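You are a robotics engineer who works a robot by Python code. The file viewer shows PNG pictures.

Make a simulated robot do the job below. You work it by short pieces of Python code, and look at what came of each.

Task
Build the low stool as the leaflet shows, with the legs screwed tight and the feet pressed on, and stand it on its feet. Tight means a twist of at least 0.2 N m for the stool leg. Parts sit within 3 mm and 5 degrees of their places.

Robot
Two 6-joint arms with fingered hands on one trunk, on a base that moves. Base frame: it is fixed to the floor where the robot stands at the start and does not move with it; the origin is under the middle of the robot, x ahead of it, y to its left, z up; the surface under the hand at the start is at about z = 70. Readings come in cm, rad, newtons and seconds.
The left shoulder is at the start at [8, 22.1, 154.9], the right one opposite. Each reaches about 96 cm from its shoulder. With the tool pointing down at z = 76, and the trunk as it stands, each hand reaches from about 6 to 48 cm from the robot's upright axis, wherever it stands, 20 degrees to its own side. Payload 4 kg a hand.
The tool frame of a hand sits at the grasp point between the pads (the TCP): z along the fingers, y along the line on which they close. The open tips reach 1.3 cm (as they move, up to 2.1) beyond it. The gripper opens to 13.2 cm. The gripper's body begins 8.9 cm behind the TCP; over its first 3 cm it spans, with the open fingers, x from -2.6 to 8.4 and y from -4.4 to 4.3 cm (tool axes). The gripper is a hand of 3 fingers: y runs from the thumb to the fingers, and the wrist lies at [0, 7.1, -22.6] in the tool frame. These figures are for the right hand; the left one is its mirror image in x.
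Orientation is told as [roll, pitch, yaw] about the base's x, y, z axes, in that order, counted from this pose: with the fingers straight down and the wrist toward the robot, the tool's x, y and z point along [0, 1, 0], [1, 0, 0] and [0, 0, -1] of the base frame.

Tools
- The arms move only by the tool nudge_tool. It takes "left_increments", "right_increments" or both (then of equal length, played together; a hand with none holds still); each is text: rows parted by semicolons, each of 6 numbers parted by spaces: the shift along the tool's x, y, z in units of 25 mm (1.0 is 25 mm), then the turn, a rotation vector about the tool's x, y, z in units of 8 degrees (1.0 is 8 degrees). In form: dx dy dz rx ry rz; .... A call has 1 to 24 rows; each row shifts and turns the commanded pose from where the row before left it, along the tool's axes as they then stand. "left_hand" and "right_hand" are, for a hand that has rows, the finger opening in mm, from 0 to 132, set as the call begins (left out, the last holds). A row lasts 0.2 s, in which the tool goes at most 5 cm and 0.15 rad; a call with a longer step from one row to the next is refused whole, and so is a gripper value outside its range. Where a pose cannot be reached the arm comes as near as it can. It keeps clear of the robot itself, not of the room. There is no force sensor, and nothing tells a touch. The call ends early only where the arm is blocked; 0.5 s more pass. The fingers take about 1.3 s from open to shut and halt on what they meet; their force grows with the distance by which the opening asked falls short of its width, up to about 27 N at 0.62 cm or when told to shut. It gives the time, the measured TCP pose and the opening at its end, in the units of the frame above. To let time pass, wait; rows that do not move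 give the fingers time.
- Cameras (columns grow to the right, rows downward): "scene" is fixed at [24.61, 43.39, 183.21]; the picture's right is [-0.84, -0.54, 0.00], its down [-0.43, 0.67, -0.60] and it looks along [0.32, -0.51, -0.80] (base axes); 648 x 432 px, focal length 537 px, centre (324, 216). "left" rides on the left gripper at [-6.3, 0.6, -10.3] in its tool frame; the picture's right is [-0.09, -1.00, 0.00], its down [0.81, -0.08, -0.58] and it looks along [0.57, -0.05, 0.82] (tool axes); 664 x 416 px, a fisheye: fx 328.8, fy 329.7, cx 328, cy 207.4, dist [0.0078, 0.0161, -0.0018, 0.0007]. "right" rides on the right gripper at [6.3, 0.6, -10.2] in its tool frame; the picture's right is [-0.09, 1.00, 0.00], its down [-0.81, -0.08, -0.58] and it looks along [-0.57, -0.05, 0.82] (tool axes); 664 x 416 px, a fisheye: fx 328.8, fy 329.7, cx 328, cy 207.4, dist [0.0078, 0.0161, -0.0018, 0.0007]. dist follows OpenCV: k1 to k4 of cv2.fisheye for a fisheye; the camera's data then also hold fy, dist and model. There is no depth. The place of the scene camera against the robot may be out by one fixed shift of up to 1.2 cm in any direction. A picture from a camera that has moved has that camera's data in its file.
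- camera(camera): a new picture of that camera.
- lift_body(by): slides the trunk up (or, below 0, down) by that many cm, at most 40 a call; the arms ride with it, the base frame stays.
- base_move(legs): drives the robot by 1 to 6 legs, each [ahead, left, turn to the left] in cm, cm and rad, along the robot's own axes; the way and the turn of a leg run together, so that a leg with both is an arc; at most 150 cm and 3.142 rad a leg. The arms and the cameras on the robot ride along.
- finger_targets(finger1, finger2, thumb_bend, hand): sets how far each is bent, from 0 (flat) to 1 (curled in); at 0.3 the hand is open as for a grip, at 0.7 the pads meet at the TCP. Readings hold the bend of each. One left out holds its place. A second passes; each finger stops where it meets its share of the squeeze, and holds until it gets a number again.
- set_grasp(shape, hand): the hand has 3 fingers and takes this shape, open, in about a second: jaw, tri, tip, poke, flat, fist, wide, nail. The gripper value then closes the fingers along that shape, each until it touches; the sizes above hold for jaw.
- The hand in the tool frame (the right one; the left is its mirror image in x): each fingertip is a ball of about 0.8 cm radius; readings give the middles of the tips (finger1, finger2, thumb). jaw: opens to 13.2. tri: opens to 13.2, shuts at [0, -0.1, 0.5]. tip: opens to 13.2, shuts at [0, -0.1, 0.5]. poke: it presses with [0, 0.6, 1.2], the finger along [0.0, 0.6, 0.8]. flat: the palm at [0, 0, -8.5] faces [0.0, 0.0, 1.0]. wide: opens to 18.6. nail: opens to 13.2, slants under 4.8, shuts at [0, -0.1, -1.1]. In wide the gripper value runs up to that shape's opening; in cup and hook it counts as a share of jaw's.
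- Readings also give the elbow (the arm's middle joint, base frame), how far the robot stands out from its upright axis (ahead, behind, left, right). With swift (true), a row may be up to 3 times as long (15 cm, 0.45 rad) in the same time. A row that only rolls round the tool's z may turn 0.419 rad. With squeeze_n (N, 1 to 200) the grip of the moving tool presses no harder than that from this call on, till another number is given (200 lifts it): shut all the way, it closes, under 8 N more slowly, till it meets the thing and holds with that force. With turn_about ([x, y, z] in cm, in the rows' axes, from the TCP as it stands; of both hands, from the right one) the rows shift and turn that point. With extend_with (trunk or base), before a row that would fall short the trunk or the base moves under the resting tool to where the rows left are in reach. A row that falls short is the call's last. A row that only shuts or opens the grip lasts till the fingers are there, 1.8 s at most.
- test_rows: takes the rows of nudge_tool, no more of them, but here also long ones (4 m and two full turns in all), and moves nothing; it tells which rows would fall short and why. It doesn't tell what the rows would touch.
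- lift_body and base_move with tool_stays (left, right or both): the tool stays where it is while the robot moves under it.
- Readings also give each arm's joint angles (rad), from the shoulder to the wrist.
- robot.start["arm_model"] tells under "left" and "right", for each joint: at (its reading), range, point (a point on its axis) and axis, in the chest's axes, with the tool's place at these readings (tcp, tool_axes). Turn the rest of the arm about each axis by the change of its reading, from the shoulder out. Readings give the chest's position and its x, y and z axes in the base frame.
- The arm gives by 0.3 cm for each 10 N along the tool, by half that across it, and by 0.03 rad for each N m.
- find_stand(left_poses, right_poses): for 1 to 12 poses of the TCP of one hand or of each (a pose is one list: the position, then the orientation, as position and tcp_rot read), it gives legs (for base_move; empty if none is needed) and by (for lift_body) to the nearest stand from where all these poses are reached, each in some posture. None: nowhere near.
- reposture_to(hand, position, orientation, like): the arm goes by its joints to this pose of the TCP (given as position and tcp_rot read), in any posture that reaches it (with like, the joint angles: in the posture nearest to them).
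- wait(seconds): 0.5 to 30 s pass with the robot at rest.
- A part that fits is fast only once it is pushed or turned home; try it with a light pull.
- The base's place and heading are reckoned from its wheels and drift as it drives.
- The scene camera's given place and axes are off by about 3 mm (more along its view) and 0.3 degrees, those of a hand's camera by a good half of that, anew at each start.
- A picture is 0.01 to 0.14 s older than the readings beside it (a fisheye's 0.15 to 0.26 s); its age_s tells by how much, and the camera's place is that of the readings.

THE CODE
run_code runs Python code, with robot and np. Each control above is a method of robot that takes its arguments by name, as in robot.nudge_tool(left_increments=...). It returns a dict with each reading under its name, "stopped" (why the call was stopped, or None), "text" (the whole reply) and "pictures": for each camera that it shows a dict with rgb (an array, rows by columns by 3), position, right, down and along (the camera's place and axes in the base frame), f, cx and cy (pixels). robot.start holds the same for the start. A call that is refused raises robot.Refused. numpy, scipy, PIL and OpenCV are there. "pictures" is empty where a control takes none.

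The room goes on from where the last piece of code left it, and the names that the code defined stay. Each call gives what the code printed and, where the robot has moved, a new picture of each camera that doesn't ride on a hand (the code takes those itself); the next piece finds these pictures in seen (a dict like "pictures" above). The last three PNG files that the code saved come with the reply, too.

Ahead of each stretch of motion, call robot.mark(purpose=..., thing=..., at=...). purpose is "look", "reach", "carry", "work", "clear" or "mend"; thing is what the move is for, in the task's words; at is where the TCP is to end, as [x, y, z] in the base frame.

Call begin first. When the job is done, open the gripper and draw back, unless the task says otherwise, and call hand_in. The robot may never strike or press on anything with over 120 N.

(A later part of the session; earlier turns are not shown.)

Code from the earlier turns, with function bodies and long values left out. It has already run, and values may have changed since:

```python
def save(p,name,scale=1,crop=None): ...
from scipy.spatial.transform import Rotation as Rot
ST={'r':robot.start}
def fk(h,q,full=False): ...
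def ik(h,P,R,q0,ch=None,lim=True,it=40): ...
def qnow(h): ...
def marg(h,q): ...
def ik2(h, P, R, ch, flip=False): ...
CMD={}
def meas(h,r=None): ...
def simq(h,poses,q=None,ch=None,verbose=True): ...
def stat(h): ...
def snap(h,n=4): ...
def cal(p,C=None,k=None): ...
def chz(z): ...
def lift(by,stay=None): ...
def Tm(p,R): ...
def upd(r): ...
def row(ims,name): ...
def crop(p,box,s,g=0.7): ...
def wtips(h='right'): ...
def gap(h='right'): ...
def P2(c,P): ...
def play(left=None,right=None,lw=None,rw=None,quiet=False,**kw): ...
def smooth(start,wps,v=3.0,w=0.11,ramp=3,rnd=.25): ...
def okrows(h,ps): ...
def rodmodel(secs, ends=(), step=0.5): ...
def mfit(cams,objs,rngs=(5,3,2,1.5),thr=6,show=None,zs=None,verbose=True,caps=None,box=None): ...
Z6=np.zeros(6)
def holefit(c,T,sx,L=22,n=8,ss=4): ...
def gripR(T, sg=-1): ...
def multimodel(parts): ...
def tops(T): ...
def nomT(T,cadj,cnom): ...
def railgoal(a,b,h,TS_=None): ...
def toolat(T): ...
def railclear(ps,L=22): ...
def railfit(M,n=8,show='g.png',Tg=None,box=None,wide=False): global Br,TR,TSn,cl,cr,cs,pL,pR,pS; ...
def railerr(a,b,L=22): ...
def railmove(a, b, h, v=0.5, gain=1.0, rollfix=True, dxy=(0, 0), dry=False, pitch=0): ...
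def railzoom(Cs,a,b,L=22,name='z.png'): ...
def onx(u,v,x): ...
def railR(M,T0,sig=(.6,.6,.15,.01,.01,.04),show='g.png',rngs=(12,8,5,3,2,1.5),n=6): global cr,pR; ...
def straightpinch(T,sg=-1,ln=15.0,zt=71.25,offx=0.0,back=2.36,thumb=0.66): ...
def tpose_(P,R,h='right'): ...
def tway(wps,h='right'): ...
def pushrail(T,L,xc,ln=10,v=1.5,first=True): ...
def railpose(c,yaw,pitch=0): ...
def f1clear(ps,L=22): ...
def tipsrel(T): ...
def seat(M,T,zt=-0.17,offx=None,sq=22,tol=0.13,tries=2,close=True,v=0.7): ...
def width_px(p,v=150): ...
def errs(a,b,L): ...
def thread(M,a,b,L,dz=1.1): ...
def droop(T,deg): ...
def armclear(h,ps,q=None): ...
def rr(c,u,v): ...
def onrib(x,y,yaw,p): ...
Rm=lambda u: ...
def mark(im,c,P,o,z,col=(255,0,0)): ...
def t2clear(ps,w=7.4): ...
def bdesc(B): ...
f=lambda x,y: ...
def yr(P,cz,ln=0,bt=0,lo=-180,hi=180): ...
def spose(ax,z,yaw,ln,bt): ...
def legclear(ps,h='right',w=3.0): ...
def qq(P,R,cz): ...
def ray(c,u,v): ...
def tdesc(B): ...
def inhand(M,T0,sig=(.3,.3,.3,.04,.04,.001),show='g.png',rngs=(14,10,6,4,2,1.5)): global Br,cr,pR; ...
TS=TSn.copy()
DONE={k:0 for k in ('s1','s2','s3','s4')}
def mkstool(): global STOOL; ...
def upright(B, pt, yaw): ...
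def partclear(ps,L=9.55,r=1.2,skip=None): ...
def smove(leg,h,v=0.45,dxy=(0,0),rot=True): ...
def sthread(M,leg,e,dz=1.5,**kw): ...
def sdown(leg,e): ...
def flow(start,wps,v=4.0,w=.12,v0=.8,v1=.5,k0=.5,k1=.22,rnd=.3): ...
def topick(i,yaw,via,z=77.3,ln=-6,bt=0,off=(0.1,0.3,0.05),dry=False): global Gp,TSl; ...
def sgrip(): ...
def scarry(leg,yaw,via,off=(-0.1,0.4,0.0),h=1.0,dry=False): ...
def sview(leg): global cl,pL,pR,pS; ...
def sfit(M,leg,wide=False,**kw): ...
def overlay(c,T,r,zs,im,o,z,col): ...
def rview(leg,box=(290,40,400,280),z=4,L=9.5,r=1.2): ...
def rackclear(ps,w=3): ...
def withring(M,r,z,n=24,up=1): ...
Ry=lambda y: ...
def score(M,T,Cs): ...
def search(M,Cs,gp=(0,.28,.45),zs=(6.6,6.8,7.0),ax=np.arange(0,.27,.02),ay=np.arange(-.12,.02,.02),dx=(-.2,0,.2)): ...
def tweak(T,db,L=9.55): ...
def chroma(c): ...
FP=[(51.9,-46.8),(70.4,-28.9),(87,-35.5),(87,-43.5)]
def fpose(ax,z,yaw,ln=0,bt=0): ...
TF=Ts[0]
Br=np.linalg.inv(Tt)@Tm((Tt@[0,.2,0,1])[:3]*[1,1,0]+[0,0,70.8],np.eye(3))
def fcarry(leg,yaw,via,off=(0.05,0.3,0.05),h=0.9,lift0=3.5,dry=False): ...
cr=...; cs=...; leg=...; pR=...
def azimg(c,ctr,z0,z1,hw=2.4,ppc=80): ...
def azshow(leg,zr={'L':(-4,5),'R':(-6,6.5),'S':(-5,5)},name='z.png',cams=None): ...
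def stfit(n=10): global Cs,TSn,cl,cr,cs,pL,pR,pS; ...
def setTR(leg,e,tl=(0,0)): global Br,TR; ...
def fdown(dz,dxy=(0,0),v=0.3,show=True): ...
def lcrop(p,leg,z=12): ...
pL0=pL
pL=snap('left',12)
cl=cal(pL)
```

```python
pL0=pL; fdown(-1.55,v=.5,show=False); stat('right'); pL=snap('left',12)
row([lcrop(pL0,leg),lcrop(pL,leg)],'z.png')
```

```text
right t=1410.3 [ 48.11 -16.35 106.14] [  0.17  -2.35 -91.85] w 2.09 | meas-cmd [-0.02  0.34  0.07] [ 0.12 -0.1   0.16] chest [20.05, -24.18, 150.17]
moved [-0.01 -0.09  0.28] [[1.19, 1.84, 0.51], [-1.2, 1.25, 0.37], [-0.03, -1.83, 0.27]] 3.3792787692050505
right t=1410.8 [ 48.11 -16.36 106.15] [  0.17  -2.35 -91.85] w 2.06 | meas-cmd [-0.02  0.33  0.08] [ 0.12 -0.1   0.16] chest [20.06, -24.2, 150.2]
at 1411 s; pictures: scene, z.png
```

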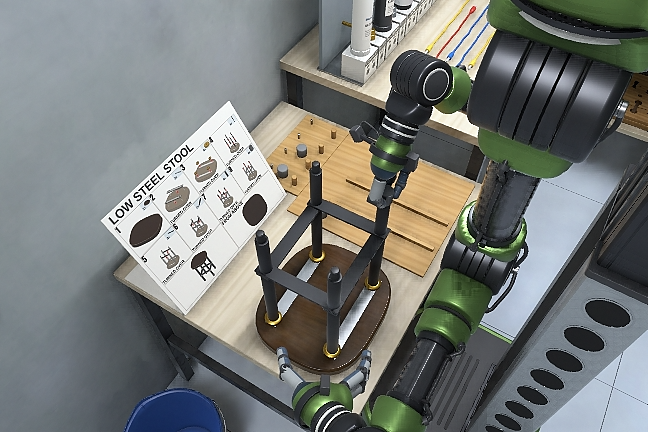

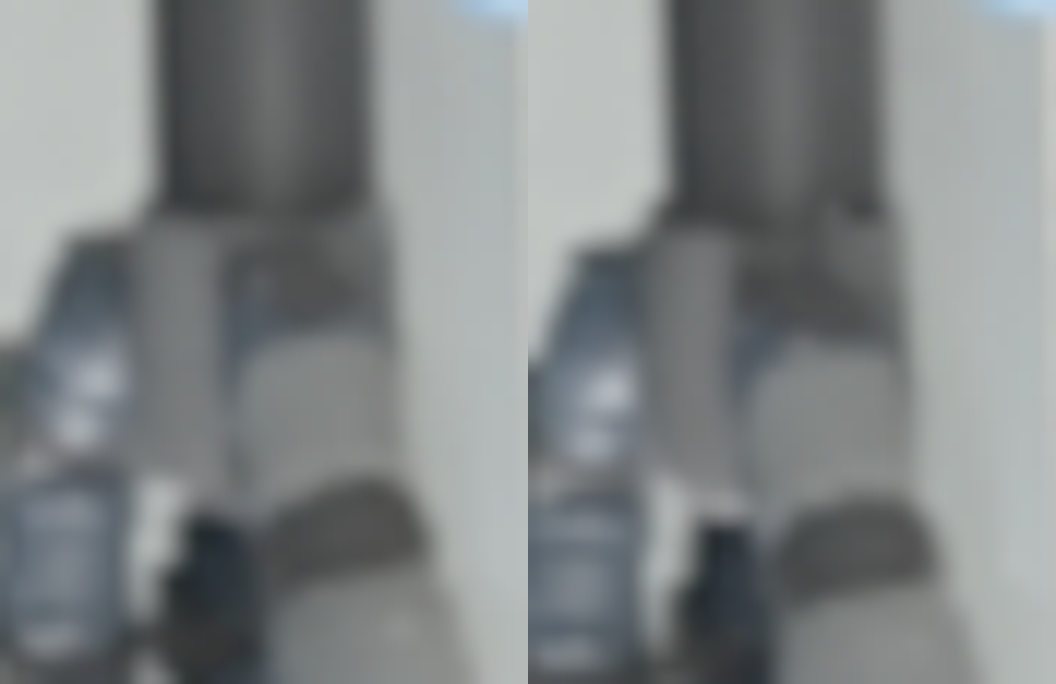

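```python
pL0=pL; fdown(-0.3,v=.5,show=False); stat('right'); pL=snap('left',12)
row([lcrop(pL0,leg),lcrop(pL,leg)],'z.png')
```

```text
right t=1411.3 [ 48.11 -16.38 106.19] [  0.17  -2.46 -91.9 ] w 2.01 | meas-cmd [-0.02  0.31 -0.18] [ 0.   -0.09  0.1 ] chest [20.1, -24.17, 150.19]
moved [0.1  0.06 0.03] [[1.19, 1.84, 0.51], [-1.2, 1.25, 0.37], [-0.03, -1.83, 0.27]] 3.3792787692050505
right t=1411.8 [ 48.21 -16.3  106.18] [  0.17  -2.46 -91.9 ] w 2.0 | meas-cmd [ 0.08  0.39 -0.19] [ 0.   -0.09  0.1 ] chest [20.09, -24.17, 150.2]
at 1412 s; pictures: scene, z.png
```

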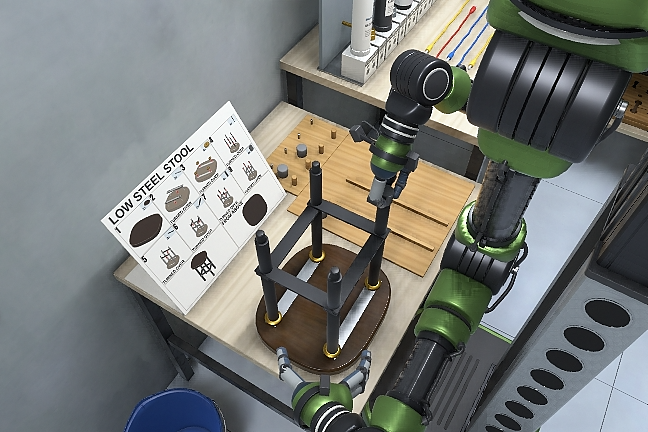

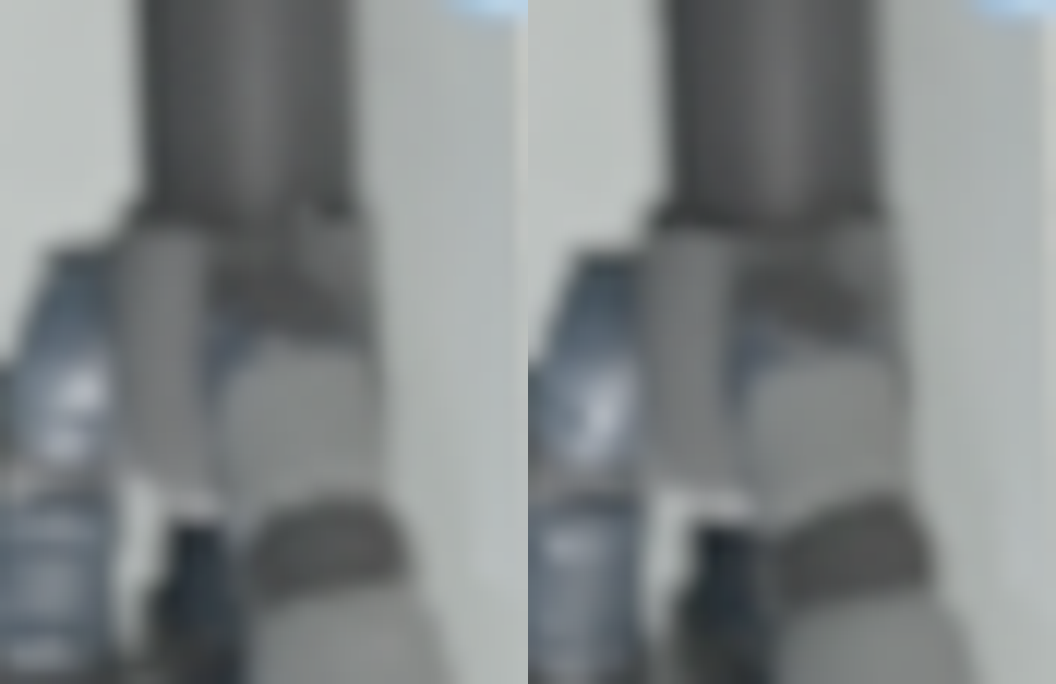

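```python
DONE['s1']=2; mkstool()
def legclear(ps,h='right',w=3.0):
    best=99; s=1 if h=='right' else -1
    L=np.array([[x,y,z] for x in(-2.1,0,2.1) for y,z in((w+.8,.5),(-w-.8,.5),(w,1.3),(-w,1.3),(w+3.2,-3.6),(-w-3.2,-3.6),(4.4,-9),(-4.4,-9),(0,-9))]+[[s*8.4,2.5,-9],[s*8.4,-2,-9],[s*5,0,-10],[-s*5,0,-12],[0,-4.5,-14],[0,12.4,-22],[5,7,-22],[-5,7,-22]])
    for P,R in ps:
        X=P+L@R.T
        for k,t_ in tops(TSn).items(): best=min(best,np.hypot(np.clip(np.hypot(*(X[:,:2]-t_[:2]).T)-(1.45 if DONE[k]==2 else 1.2),0,None),np.clip(X[:,2]-t_[2]-(DONE[k]==2),0,None)).min())
    return round(float(best),1)
FT=rodmodel([(1.42,0,2.85)],ends=[(1.36,3.0,1),(1.36,0,-1)],step=.3)
def tofoot(xy,yaw,via,ln=0,dz=0,rise=5.0,dry=False):
    g=CMD['right']; up=(g[0]+[0,0,rise],g[1]); Gp=fpose(xy,75.3+dz,yaw,ln); Gc=(Gp[0]-[0.15,0.3,0.05],Gp[1])
    pa=[(g[0]-[0,0,.4],g[1])]*2+smooth((g[0]-[0,0,.4],g[1]),[up],v=2,ramp=1,rnd=0)
    pb=flow(up,[(np.array(p,float),fpose((0,0),0,y,ln)[1]) for p,y in via]+[(Gc[0]+[0,0,5],Gc[1]),Gc],v=4.2,w=.13,v0=1.5,k1=.3)
    print(len(pa),len(pb),legclear(pb),armclear('right',pb)[0]); simq('right',pa+pb)
    if okrows('right',pa+pb) and legclear(pb)>1.8 and not dry:
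        robot.mark(purpose='clear',thing='foot',at=[round(float(v),1) for v in up[0]])
        play(right=pa,rw=46,quiet=True)
        robot.mark(purpose='reach',thing='foot',at=[round(float(v),1) for v in Gp[0]-[0,0,2.7+dz]])
        play(right=pb); return True
def ffit(xy,rngs=(25,18,12,8,6,4,2,1.5)):
    global pR,cr,TF
    pR=snap('right',6); cr=cal(pR); save(pR,'a.png')
    Cs,Ts,sd=mfit({'R':(chroma(cr),Z6)},{0:(FT,Tm(np.r_[xy,70.8],np.eye(3)),[.6,.6,.05,.0003,.0003,.001])},show='g.png',rngs=rngs); TF=Ts[0]
    print(TF[:3,3],TF[:3,2],'in tool',(np.linalg.inv(Tm(*meas('right')))@TF@[0,0,2,1])[:3]); return TF[:2,3]
if tofoot(FP[1],-108,[((54,-27,110),-95),((67,-32,92),-105)]):
    upd(robot.wait(seconds=0.5)); xy=ffit(FP[1])
```

```text
6 17 1.8 {'s1': 23.7, 's2': 20.5, 's3': 38.7, 's4': 39.4}
right 23 rows; err 0.01 margin (0.181, 'row', 7, 'joint', 2) max dq 0.16 q [-0.26  0.21  0.99  0.75 -0.92  1.76]
at 1412 s; pictures: scene
```

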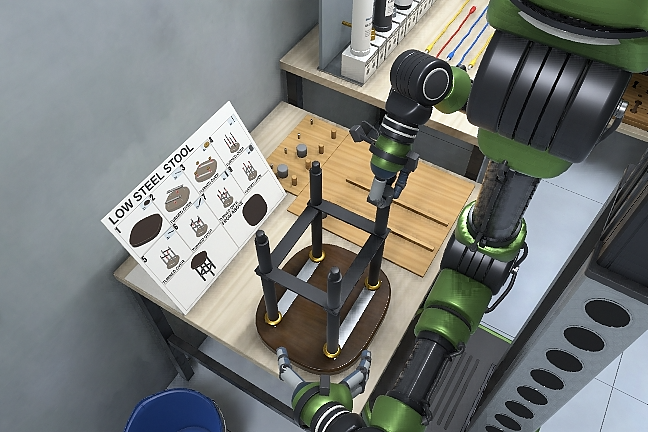

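```python
if tofoot(FP[1],-108,[((54,-27,111),-95),((67,-32,92),-105)],rise=5.6):
    upd(robot.wait(seconds=0.5)); xy=ffit(FP[1])
```

```text
6 18 2.6 {'s1': 23.7, 's2': 20.5, 's3': 39.0, 's4': 39.4}
right 24 rows; err 0.01 margin (0.167, 'row', 8, 'joint', 2) max dq 0.15 q [-0.26  0.21  0.99  0.75 -0.92  1.76]
right t=1417.6 [ 70.41 -28.8   75.86] [  -0.06    0.11 -107.6 ] w 4.57 | meas-cmd [0.1  0.21 0.16] [0.13 0.02 0.4 ] chest [20.09, -24.3, 150.25]
R n {0: 38} med 0.40 dcam [ 0. -0.  0.] [ 0. -0. -0.] bias 0.16
[ 70.33 -28.91  70.81] [0. 0. 1.] in tool [-0.05  0.15  3.05]
at 1418 s; pictures: scene, a.png, g.png
```

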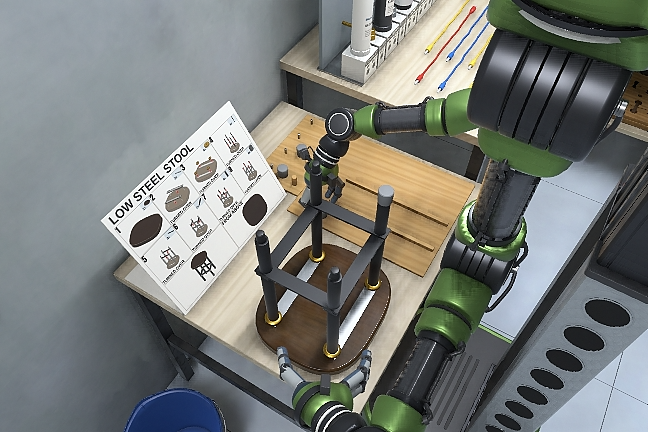

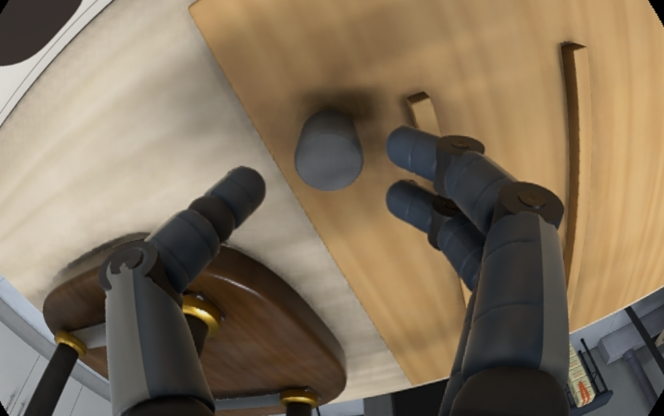

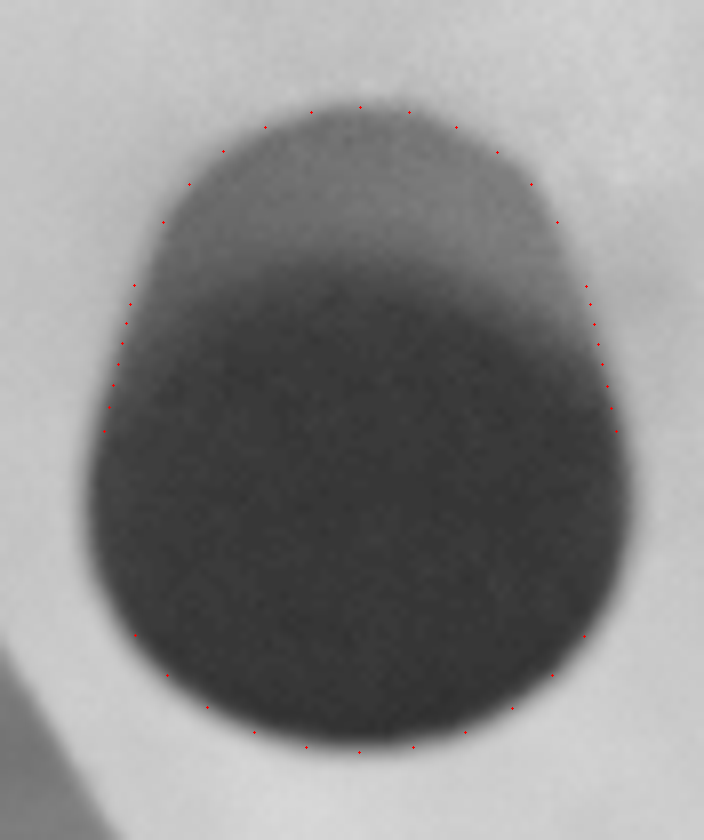

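```python
def footmodel(r0,r1,h,fl=0.2):
    zs=np.arange(0,h-fl-.2,.3); secs=[(r0+(r1-r0)*(z+.3)/(h-fl),z,z+.6) for z in zs]
    M=rodmodel(secs,ends=[(r1-fl*.3,h-fl*.3,1),(r0,0,-1)],step=.5); return M
crc=chroma(cr)
for r0,r1,h in ((1.3,1.47,3.0),(1.3,1.47,3.2),(1.25,1.45,3.1),(1.3,1.4,3.1),(1.35,1.45,3.1),(1.3,1.4,3.3)):
    M=footmodel(r0,r1,h); print(r0,r1,h,end=' ')
    Cs_,Ts,sd=mfit({'R':(crc,Z6)},{0:(M,Tm(np.r_[xy,70.8],np.eye(3)),[.6,.6,.01,.0001,.0001,.001])},rngs=(6,4,2,1.5)); print(Ts[0][:3,3],Ts[0][:2,2],(np.linalg.inv(Tm(*meas('right')))@Ts[0]@[0,0,2,1])[:3])
```

```text
1.3 1.47 3.0 R n {0: 38} med 0.15 dcam [ 0.  0. -0.] [ 0. -0. -0.] bias 0.57
[ 70.37 -28.92  70.8 ] [0. 0.] [-0.01  0.15  3.06]
1.3 1.47 3.2 R n {0: 41} med 0.39 dcam [-0.  0. -0.] [ 0. -0. -0.] bias -0.17
[ 70.44 -28.95  70.8 ] [ 0. -0.] [0.07 0.16 3.06]
1.25 1.45 3.1 R n {0: 30} med 0.21 dcam [-0. -0.  0.] [ 0. -0. -0.] bias 0.71
[ 70.41 -28.94  70.8 ] [0. 0.] [0.04 0.15 3.06]
1.3 1.4 3.1 R n {0: 23} med 0.24 dcam [ 0. -0.  0.] [0. 0. 0.] bias 0.69
[ 70.35 -28.94  70.8 ] [ 0. -0.] [-0.02  0.17  3.06]
1.35 1.45 3.1 R n {0: 40} med 0.41 dcam [-0.  0. -0.] [ 0. -0. -0.] bias 0.09
[ 70.37 -28.93  70.8 ] [ 0. -0.] [-0.01  0.15  3.06]
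1.3 1.4 3.3 R n {0: 34} med 0.55 dcam [ 0.  0. -0.] [ 0. -0. -0.] bias 0.29
[ 70.44 -28.96  70.8 ] [ 0. -0.] [0.07 0.16 3.06]
at 1418 s; pictures: none, as the robot has not moved
```

```python
FT=footmodel(1.32,1.49,3.0)
def fgrab(xy,yaw,ln=0,z=72.88,dx=0.08):
    global Br
    g=CMD['right']; off=meas('right')[0]-g[0]; Gp=fpose(xy,z,yaw,ln); Gc=(Gp[0]+Gp[1]@[dx,0,0]-off,Gp[1])
    ps=smooth(g,[(Gc[0]+[0,0,1.8],Gc[1]),Gc],v=0.8,ramp=1,rnd=.3); play(right=ps+[ps[-1]],rw=40,quiet=True); upd(robot.wait(seconds=0.5)); print(wtips())
    ffit(xy,rngs=(10,6,4,2,1.5)); rel=(np.linalg.inv(Tm(*meas('right')))@TF@[0,0,2,1])[:3]
    if abs(rel[0])>0.3 or abs(rel[1]-.2)>0.35: print('off centre'); return False
    g=CMD['right']; play(right=[g]*5,rw=0,squeeze_n=40); print(ST['r']['right_fingertips'],gap())
    crop(snap('right',4),(230,90,440,260),3,.55).save('b.png')
    Tt=Tm(*meas('right')); Br=np.linalg.inv(Tt)@Tm(TF[:3,3],np.eye(3)); Br[:3,3]=[0.05,0.25+(Br[1,3]-rel[1]),2.1]; Br[:3,:3]=Rot.from_rotvec(np.cross(Br[:3,2],Br[:3,2]+[0,.035,0])).as_matrix()@Br[:3,:3]; print(Br[:3,3],Br[:3,2])
    return 3.15<gap()<4.0
if fgrab((70.37,-28.92),-108):
    leg='s2'
    if fcarry(leg,-98,[((69,-29,90),-105),((65.5,-24,108),-98)],off=(0.05,0.35,0.05),h=0.8): stfit(); azshow(leg)
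```

```text
[[ 70.82 -31.72  72.71]
 [ 68.58 -31.05  72.78]
 [ 71.41 -25.98  72.97]]
R n {0: 34} med 0.31 dcam [-0.  0. -0.] [-0.  0.  0.] bias 0.27
[ 70.2  -28.91  70.79] [-0. -0.  1.] in tool [-0.29  0.27  0.56]
right t=1422.0 [ 70.55 -28.74  73.34] [  -0.      0.11 -107.6 ] w 2.06 | meas-cmd [0.15 0.23 0.17] [ 0.11 -0.04  0.4 ] chest [20.09, -24.3, 150.25]
[[1.19, 1.52, 0.49], [-1.25, 1.89, 0.49], [-0.04, -1.79, 0.3]] 3.500160710596015
[0.05 0.25 2.1 ] [ 0.    0.03 -1.  ]
18 12.0 0.8 1.6 {'s1': 22.0, 's2': 20.1, 's3': 36.9, 's4': 36.1}
right 18 rows; err 0.00 margin (0.241, 'row', 13, 'joint', 4) max dq 0.15 q [-0.61  0.24  1.97  0.48 -1.7   2.5 ]
right t=1426.3 [ 63.72 -15.53 109.55] [  0.    -1.72 -97.92] w 2.09 | meas-cmd [0.29 0.34 0.17] [ 0.17 -0.02  0.08] chest [20.07, -24.25, 150.25]
3.500160710596015
R n {'st': 174} med 0.23 dcam [-0.26 -0.4  -0.5 ] [-0.34  0.28 -0.47] bias 0.27
L n {'st': 411} med 0.17 dcam [-0.1   0.11 -0.16] [-0.45  0.2  -0.04] bias -0.07
S n {'st': 376} med 0.30 dcam [ 0.  0. -0.] [-0.  0.  0.] bias -0.10
{'L': array([-0.83, -0.56,  0.  ]), 'R': array([0.13, 0.99, 0.  ]), 'S': array([-0.83, -0.55,  0.  ])}
at 1427 s; pictures: scene, g.png, b.png, z.png
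```

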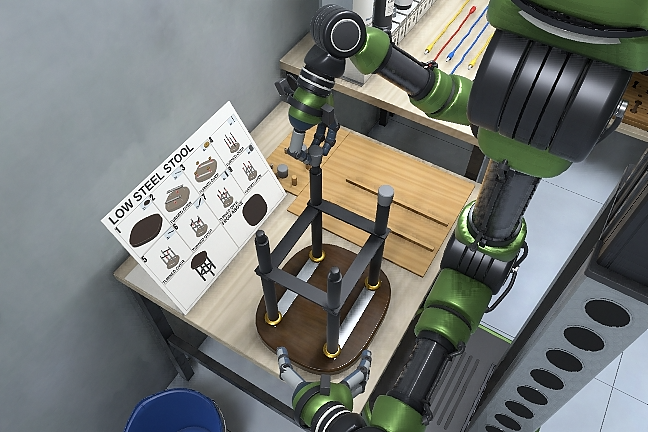

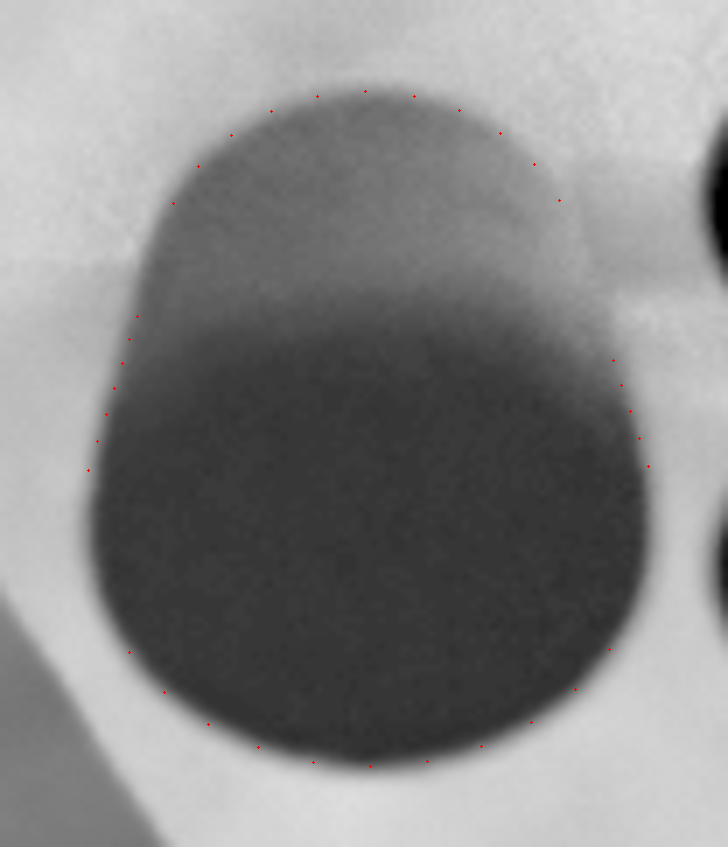

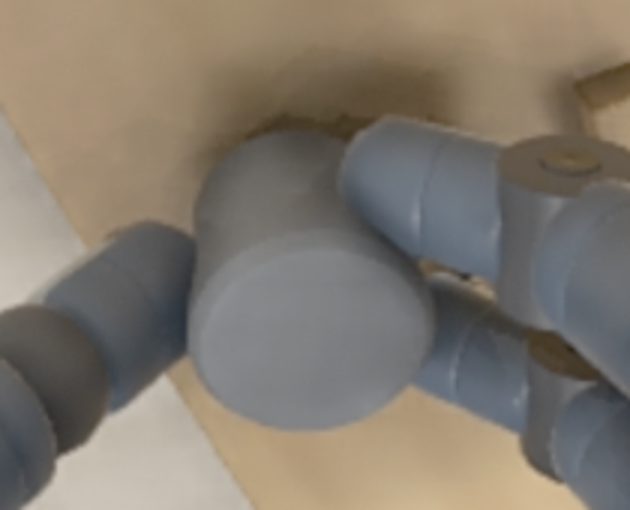

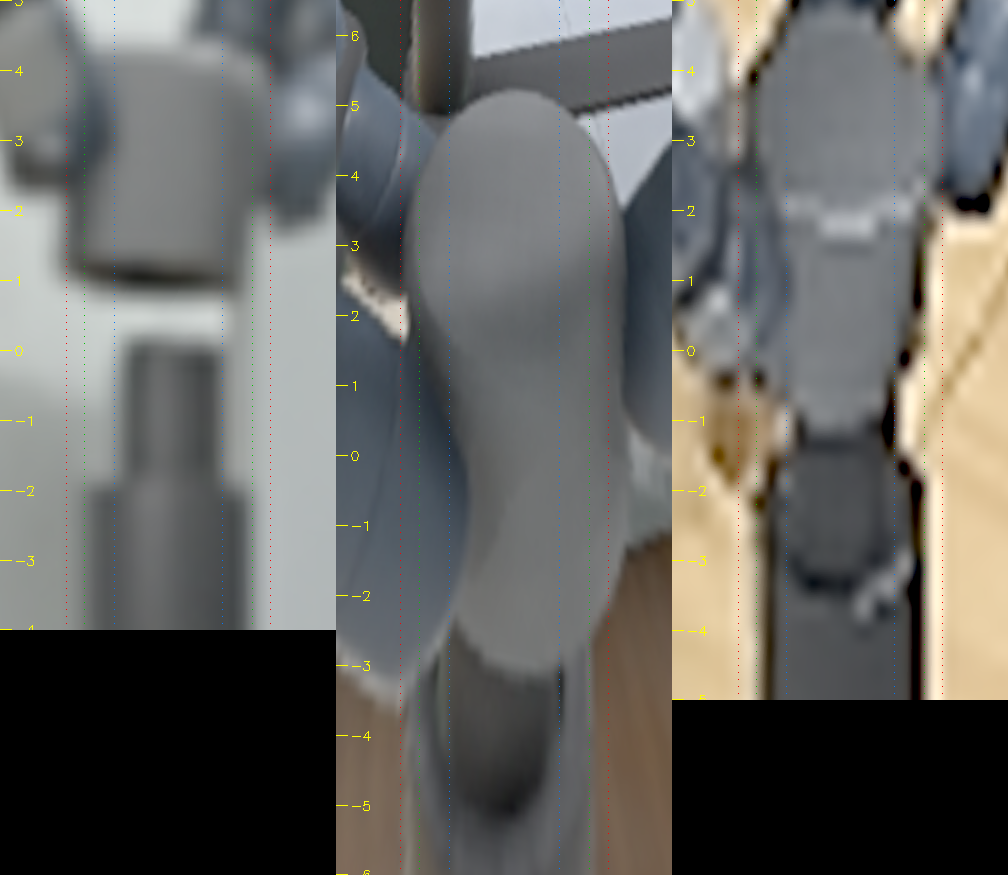

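```python
setTR(leg,np.array([0.11,0.43,0.92]),(-2.8,-3.4)); smove(leg,0.3,v=.4); stfit(); azshow(leg)
```

```text
in tool [-0.11 -0.12  2.05] [-0.04  0.1  -0.99]
right t=1427.9 [ 63.51 -15.87 108.93] [ -2.29  -5.44 -97.86] w 2.09 | meas-cmd [0.09 0.31 0.18] [ 0.18 -0.03 -0.01] chest [20.13, -24.36, 150.18]
R n {'st': 153} med 0.35 dcam [ 0.16 -0.5  -0.63] [-0.58 -0.15 -0.82] bias 0.37
L n {'st': 397} med 0.17 dcam [-0.11 -0.57 -0.23] [-0.69  0.2  -0.05] bias -0.07
S n {'st': 374} med 0.29 dcam [-0.  0. -0.] [-0. -0.  0.] bias -0.11
{'L': array([-0.83, -0.56,  0.  ]), 'R': array([0.15, 0.99, 0.  ]), 'S': array([-0.83, -0.55,  0.  ])}
at 1428 s; pictures: scene, z.png
```

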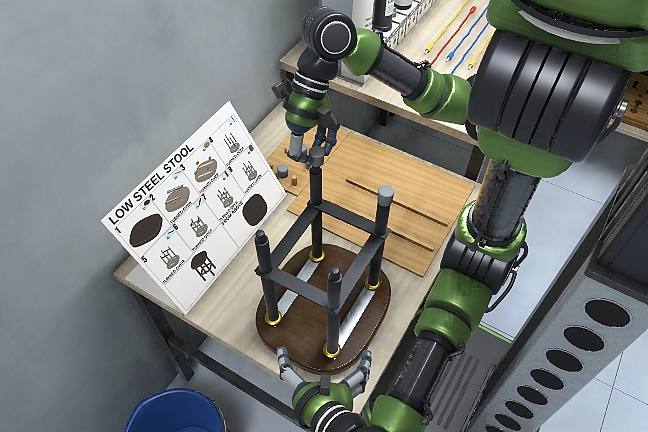

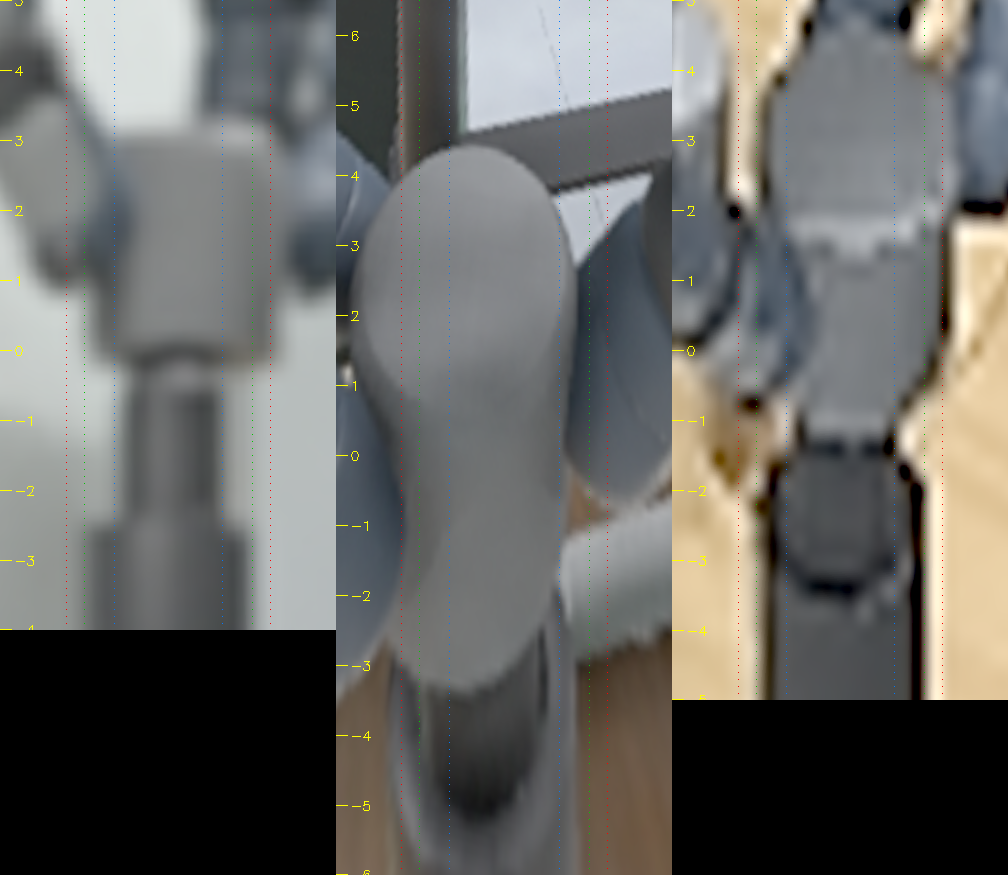

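```python
TSn=TS.copy(); azshow(leg,cams={'L':cl,'R':cr,'S':cs},zr={'L':(-4,5),'R':(-11,5.5)})
```

```text
{'L': array([-0.83, -0.56,  0.  ]), 'R': array([0.12, 0.99, 0.  ])}
at 1428 s; pictures: z.png
```

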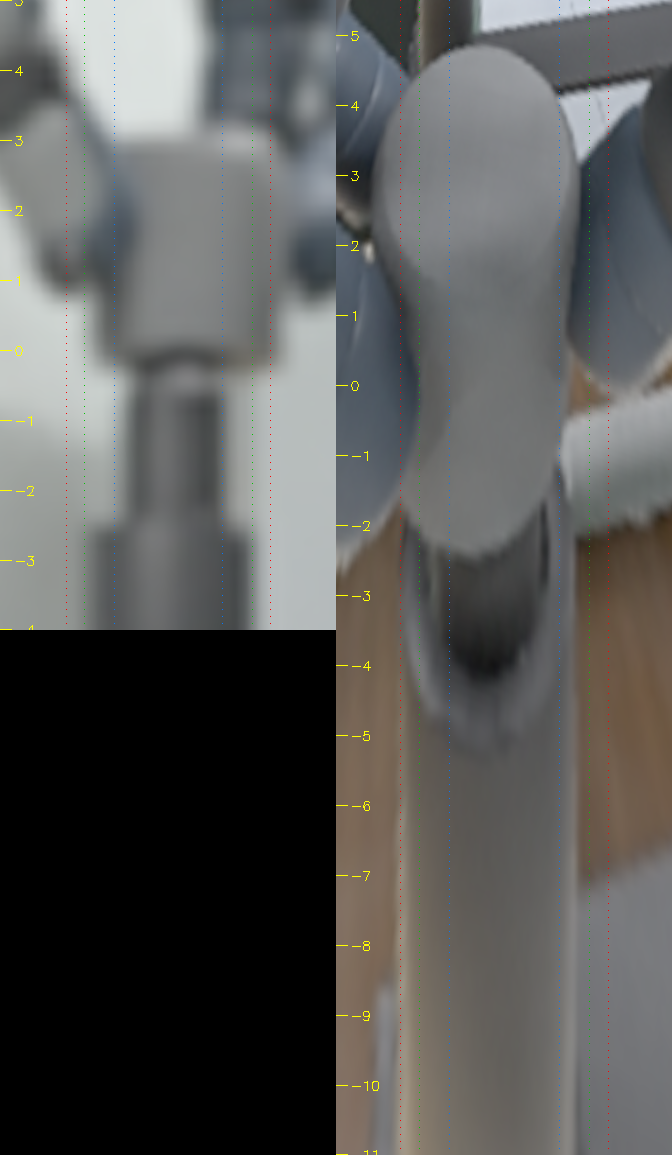

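```python
def flook(leg,n=10):
    global pR,pL,cr,cl
    pR=snap('right',n); cr=cal(pR); pL=snap('left',n); cl=cal(pL); azshow(leg,cams={'L':cl,'R':cr},zr={'L':(-4,5),'R':(-7,5.5)})
def fshift(d):
    g=CMD['right']; m0=meas('right')[0]; play(right=[(g[0]+d,g[1])]*2,quiet=True); upd(robot.wait(seconds=0.5)); print('moved',meas('right')[0]-m0); flook(leg)
fshift([0.08,0.18,0])
```

```text
moved [0.21 0.12 0.07]
{'L': array([-0.83, -0.56,  0.  ]), 'R': array([0.11, 0.99, 0.  ])}
at 1430 s; pictures: scene, z.png
```

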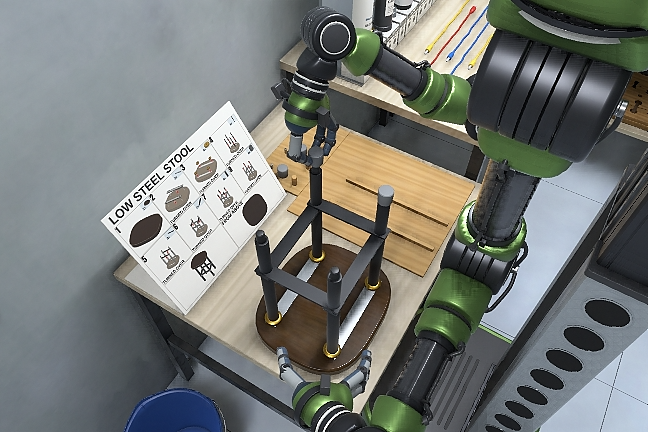

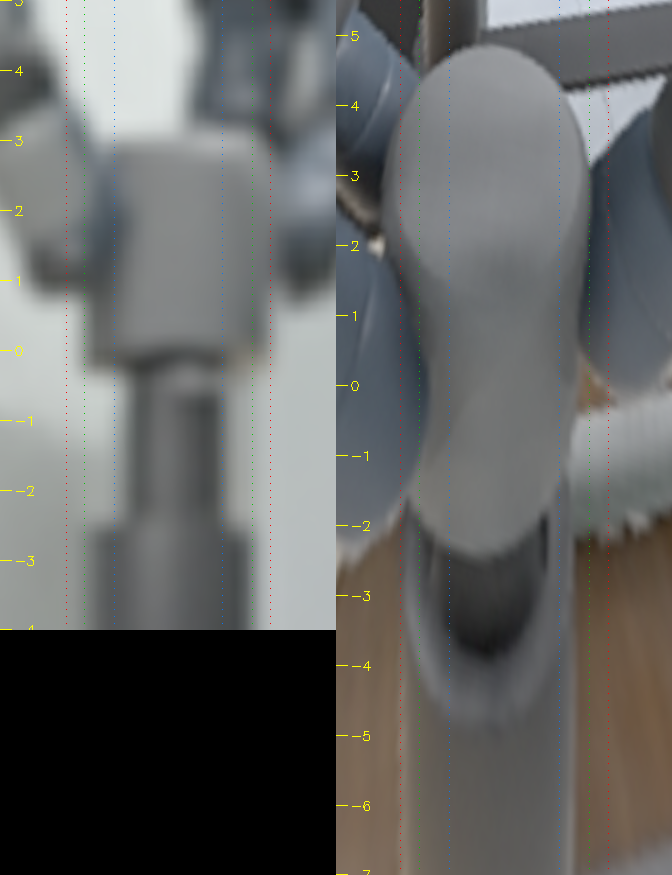

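```python
def zoff(): return (meas('right')[0]-CMD['right'][0])[2]
def fpress(gap0,extra=1.8):
    global Z0
    robot.mark(purpose='work',thing='foot',at=[round(float(v),1) for v in meas('right')[0]-[0,0,gap0]])
    Z0=zoff(); fdown(1.2,show=False); Z1=zoff(); print('give',Z1-Z0)
    if Z1-Z0>0.35: print('stuck'); flook(leg); return False
    Z0=(Z0+Z1)/2; fdown(gap0-1.2+extra,v=.35,show=False); print('give',zoff()-Z0); flook(leg); return True
fpress(2.3)
```

```text
right t=1430.9 [ 63.57 -15.74 107.61] [ -2.41  -5.56 -97.98] w 2.09 | meas-cmd [0.07 0.26 0.06] [ 0.09  0.09 -0.14] chest [20.14, -24.35, 150.18]
moved [-0.13  0.02 -1.39] [[1.21, 1.44, 0.54], [-1.25, 1.89, 0.49], [-0.04, -1.79, 0.3]] 3.461683116635606
give -0.18999999999999773
right t=1433.5 [ 63.66 -15.52 105.95] [ -1.89  -5.39 -98.03] w 2.27 | meas-cmd [0.16 0.48 1.3 ] [ 0.19 -0.44 -0.14] chest [19.85, -24.45, 150.19]
moved [ 0.33  0.11 -1.6 ] [[1.18, 1.48, 0.29], [-1.17, 2.0, 0.45], [-0.01, -1.43, 0.01]] 3.1903761533712602
give 1.2050000000000125
{'L': array([-0.83, -0.56,  0.  ]), 'R': array([0.08, 1.  , 0.  ])}
at 1434 s; pictures: scene, z.png
```

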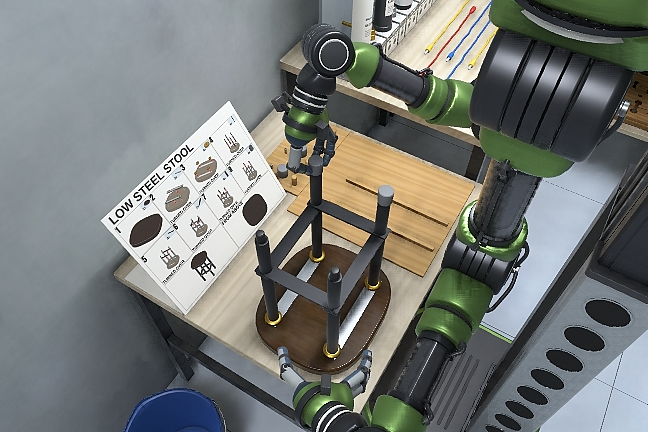

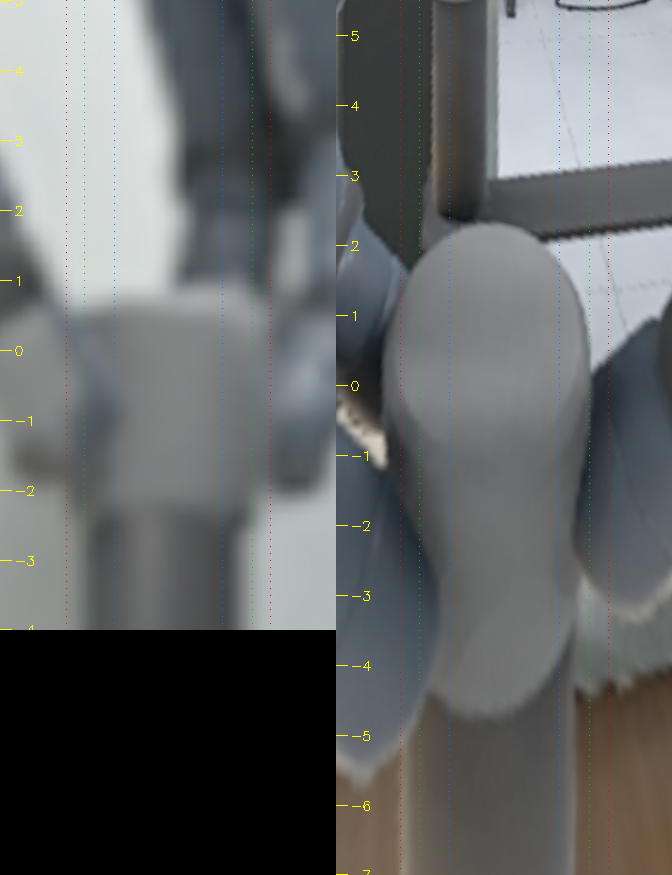

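```python
def fpull():
    fdown(-(zoff()-Z0+0.7),v=.5,show=False); print('give',zoff()-Z0); flook(leg)
fpull()
```

```text
right t=1435.2 [ 63.71 -15.78 106.28] [ -2.29  -5.61 -97.92] w 2.02 | meas-cmd [ 0.21  0.22 -0.28] [ 0.01 -0.01 -0.07] chest [20.39, -24.16, 150.18]
moved [-0.22 -0.08  0.65] [[1.16, 1.42, 0.48], [-1.17, 1.84, 0.5], [0.01, -1.73, 0.2]] 3.37249166047894
give -0.04999999999999716
{'L': array([-0.83, -0.56,  0.  ]), 'R': array([0.09, 1.  , 0.  ])}
at 1436 s; pictures: scene, z.png
```

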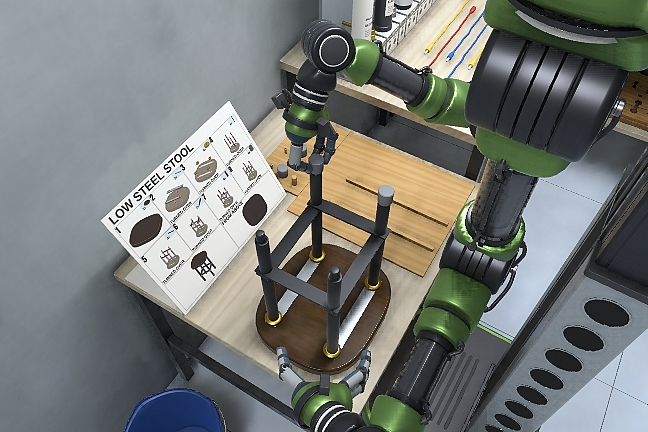

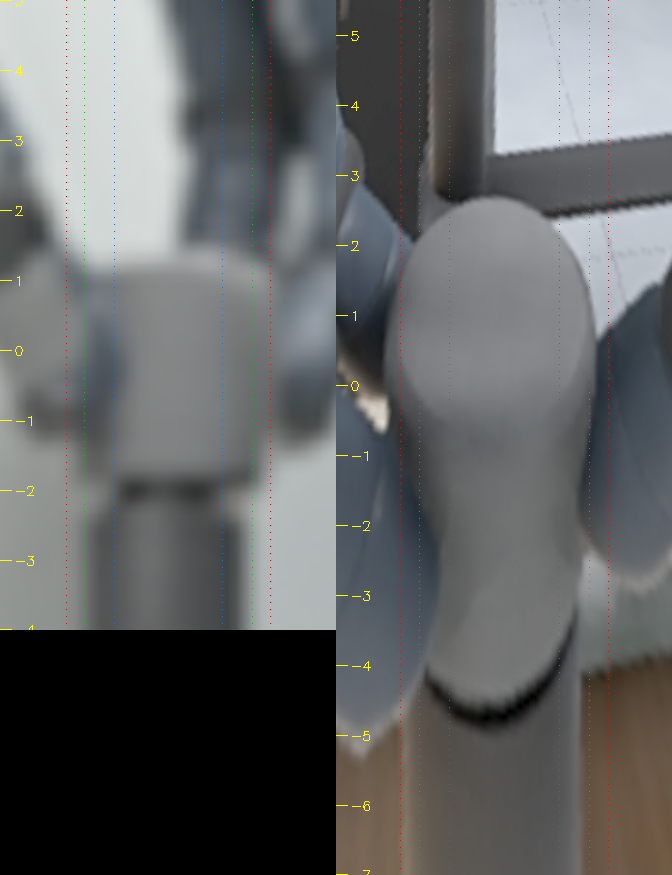

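```python
fdown(0.45+1.75,v=.35,show=False); print('give',zoff()-Z0); flook(leg)
```

```text
right t=1437.8 [ 63.81 -15.69 105.7 ] [ -1.89  -5.27 -97.98] w 2.21 | meas-cmd [0.31 0.31 1.34] [ 0.3  -0.45 -0.09] chest [19.94, -24.36, 150.28]
moved [ 0.1   0.15 -1.1 ] [[1.21, 1.4, 0.34], [-1.23, 2.14, 0.47], [0.08, -1.49, 0.05]] 3.279272022873369
give 1.0499999999999972
{'L': array([-0.83, -0.56,  0.  ]), 'R': array([0.08, 1.  , 0.  ])}
at 1438 s; pictures: scene, z.png
```

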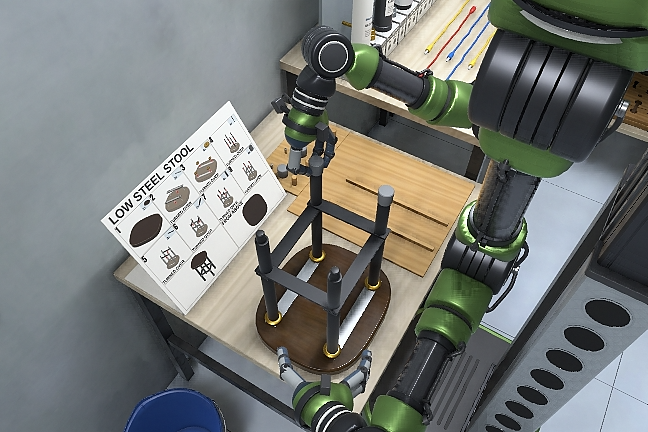

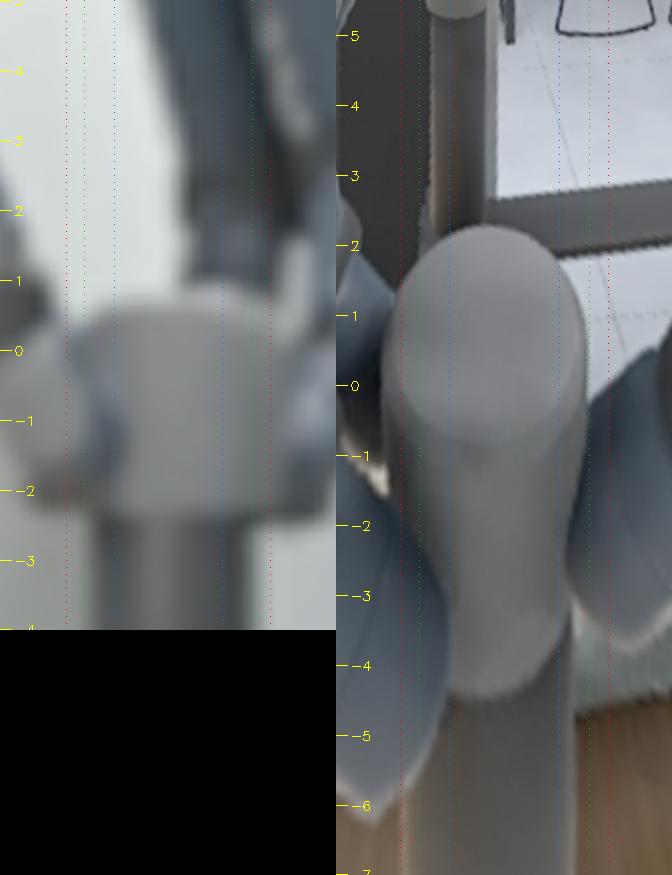

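```python
fdown(-1.5,v=.5,show=False); print('give',zoff()-Z0, ST['r']['chest position']); flook(leg)
```

```text
right t=1439.3 [ 63.87 -15.62 105.82] [ -2.23  -5.73 -97.86] w 2.07 | meas-cmd [ 0.37  0.38 -0.04] [-0.11 -0.05 -0.01] chest [20.31, -24.11, 150.13]
moved [ 0.07 -0.09  0.29] [[1.2, 1.3, 0.51], [-1.2, 2.01, 0.47], [0.02, -1.62, 0.19]] 3.288711753863509
give -0.1599999999999966 [20.32, -24.11, 150.16]
{'L': array([-0.83, -0.56,  0.  ]), 'R': array([0.09, 1.  , 0.  ])}
at 1440 s; pictures: scene, z.png
```

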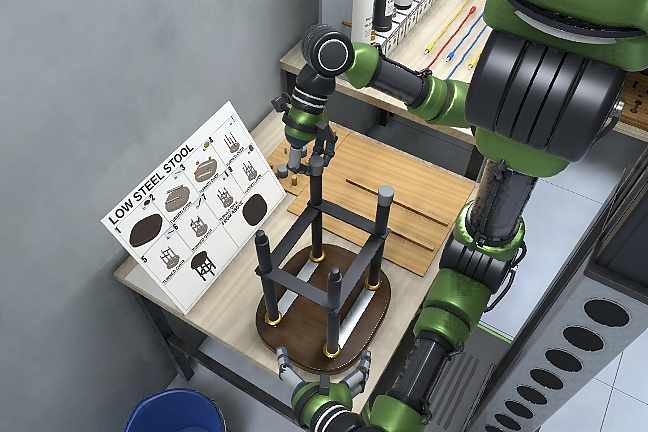

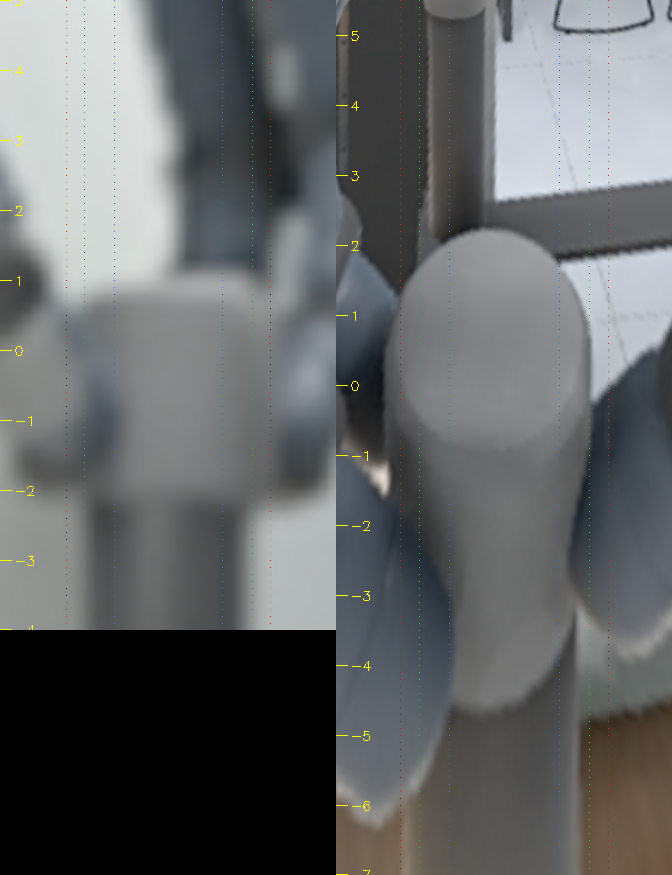

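```python
DONE['s2']=2; mkstool(); t=tops(TS)
for cz in (143,141.5,140):
    print(cz)
    for i in (2,3): print('   f',i+1,[qq(*fpose(FP[i],72.9,y,ln),cz) for y in (-155,-145,-135) for ln in (0,-3)])
    for k in ('s3','s4'): print('   ',k,[qq(*fpose(t[k],110,y,2),cz) for y in (-100,-90,-80)])
    q,e=ik('left',*CMD['left'],qnow('left'),chz(cz),lim=False); print('   left',marg('left',q),e)
    o=fk('left',q,full=True); c,C=chz(cz); print('   left elbow',c+C@np.array(o[2][2]))
    q,e=ik2('right',*fpose(t['s3'],110,-85,2),chz(cz)); o=fk('right',q,full=True); print('   right elbow',c+C@np.array(o[2][2]))
```

```text
143
   f 3 ['0.43(2) w-0.45', '0.50(5) w-0.45', '0.34(2) w-0.50', '0.47(2) w-0.52', '0.12(2) w-0.53X', '0.32(2) w-0.59']
   f 4 ['0.54(2) w-0.57', '0.61(2) w-0.56', '0.45(2) w-0.64', '0.53(2) w-0.65', '0.28(2) w-0.70', '0.39(2) w-0.73']
    s3 ['0.03(5) w-1.72', '0.16(5) w-1.75', '0.23(4) w-1.78']
    s4 ['0.24(5) w-1.62', '0.35(4) w-1.66', '0.29(4) w-1.71']
   left [0.27 0.87 0.55 1.64 0.11 0.28] 0.007525709896728561
   left elbow [ 28.02  -8.89 105.93]
   right elbow [ 36.71 -27.49 111.48]
141.5
   f 3 ['0.38(5) w-0.54', '0.42(5) w-0.52', '0.54(2) w-0.60', '0.62(2) w-0.60', '0.46(2) w-0.68', '0.54(2) w-0.68']
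   f 4 ['0.63(5) w-0.64', '0.68(5) w-0.62', '0.61(2) w-0.72', '0.67(2) w-0.71', '0.52(2) w-0.80', '0.57(2) w-0.81']
    s3 ['0.02(5) w-1.76', '0.15(5) w-1.78', '0.19(4) w-1.82']
    s4 ['0.23(5) w-1.65', '0.32(4) w-1.69', '0.27(4) w-1.74']
   left [0.27 0.87 0.51 1.63 0.1  0.24] 1.6908667815807785e-05
   left elbow [ 28.02  -8.79 104.41]
   right elbow [ 37.06 -26.76 110.52]
140
   f 3 ['0.34(5) w-0.62', '0.37(5) w-0.59', '0.63(5) w-0.68', '0.68(5) w-0.66', '0.61(2) w-0.75', '0.66(2) w-0.75']
   f 4 ['0.58(5) w-0.70', '0.62(5) w-0.68', '0.72(2) w-0.78', '0.77(2) w-0.77', '0.65(2) w-0.86', '0.69(2) w-0.86']
    s3 ['0.02(5) w-1.80', '0.14(5) w-1.82', '0.16(4) w-1.85']
    s4 ['0.22(5) w-1.68', '0.29(4) w-1.72', '0.24(4) w-1.77']
   left [0.27 0.87 0.47 1.61 0.08 0.19] 3.6403093197618795e-05
   left elbow [ 28.02  -8.61 102.87]
   right elbow [ 37.42 -26.01 109.61]
at 1440 s; pictures: none, as the robot has not moved
```

```python
if tofoot((87.1,-35.2),-157,[((72,-28,108),-120),((84,-37,95),-152)],dz=7.8,rise=6.0):
    lift(-7.8,stay='left'); upd(robot.wait(seconds=0.5)); xy=ffit((87.1,-35.1)); print(wtips())
```

```text
7 17 1.6 {'s1': 22.5, 's2': 25.2, 's3': 38.1, 's4': 37.8}
right 24 rows; err 0.01 margin (0.177, 'row', 6, 'joint', 4) max dq 0.16 q [-0.15  0.51  0.77  0.28 -0.62  2.72]
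at 1440 s; pictures: scene
```

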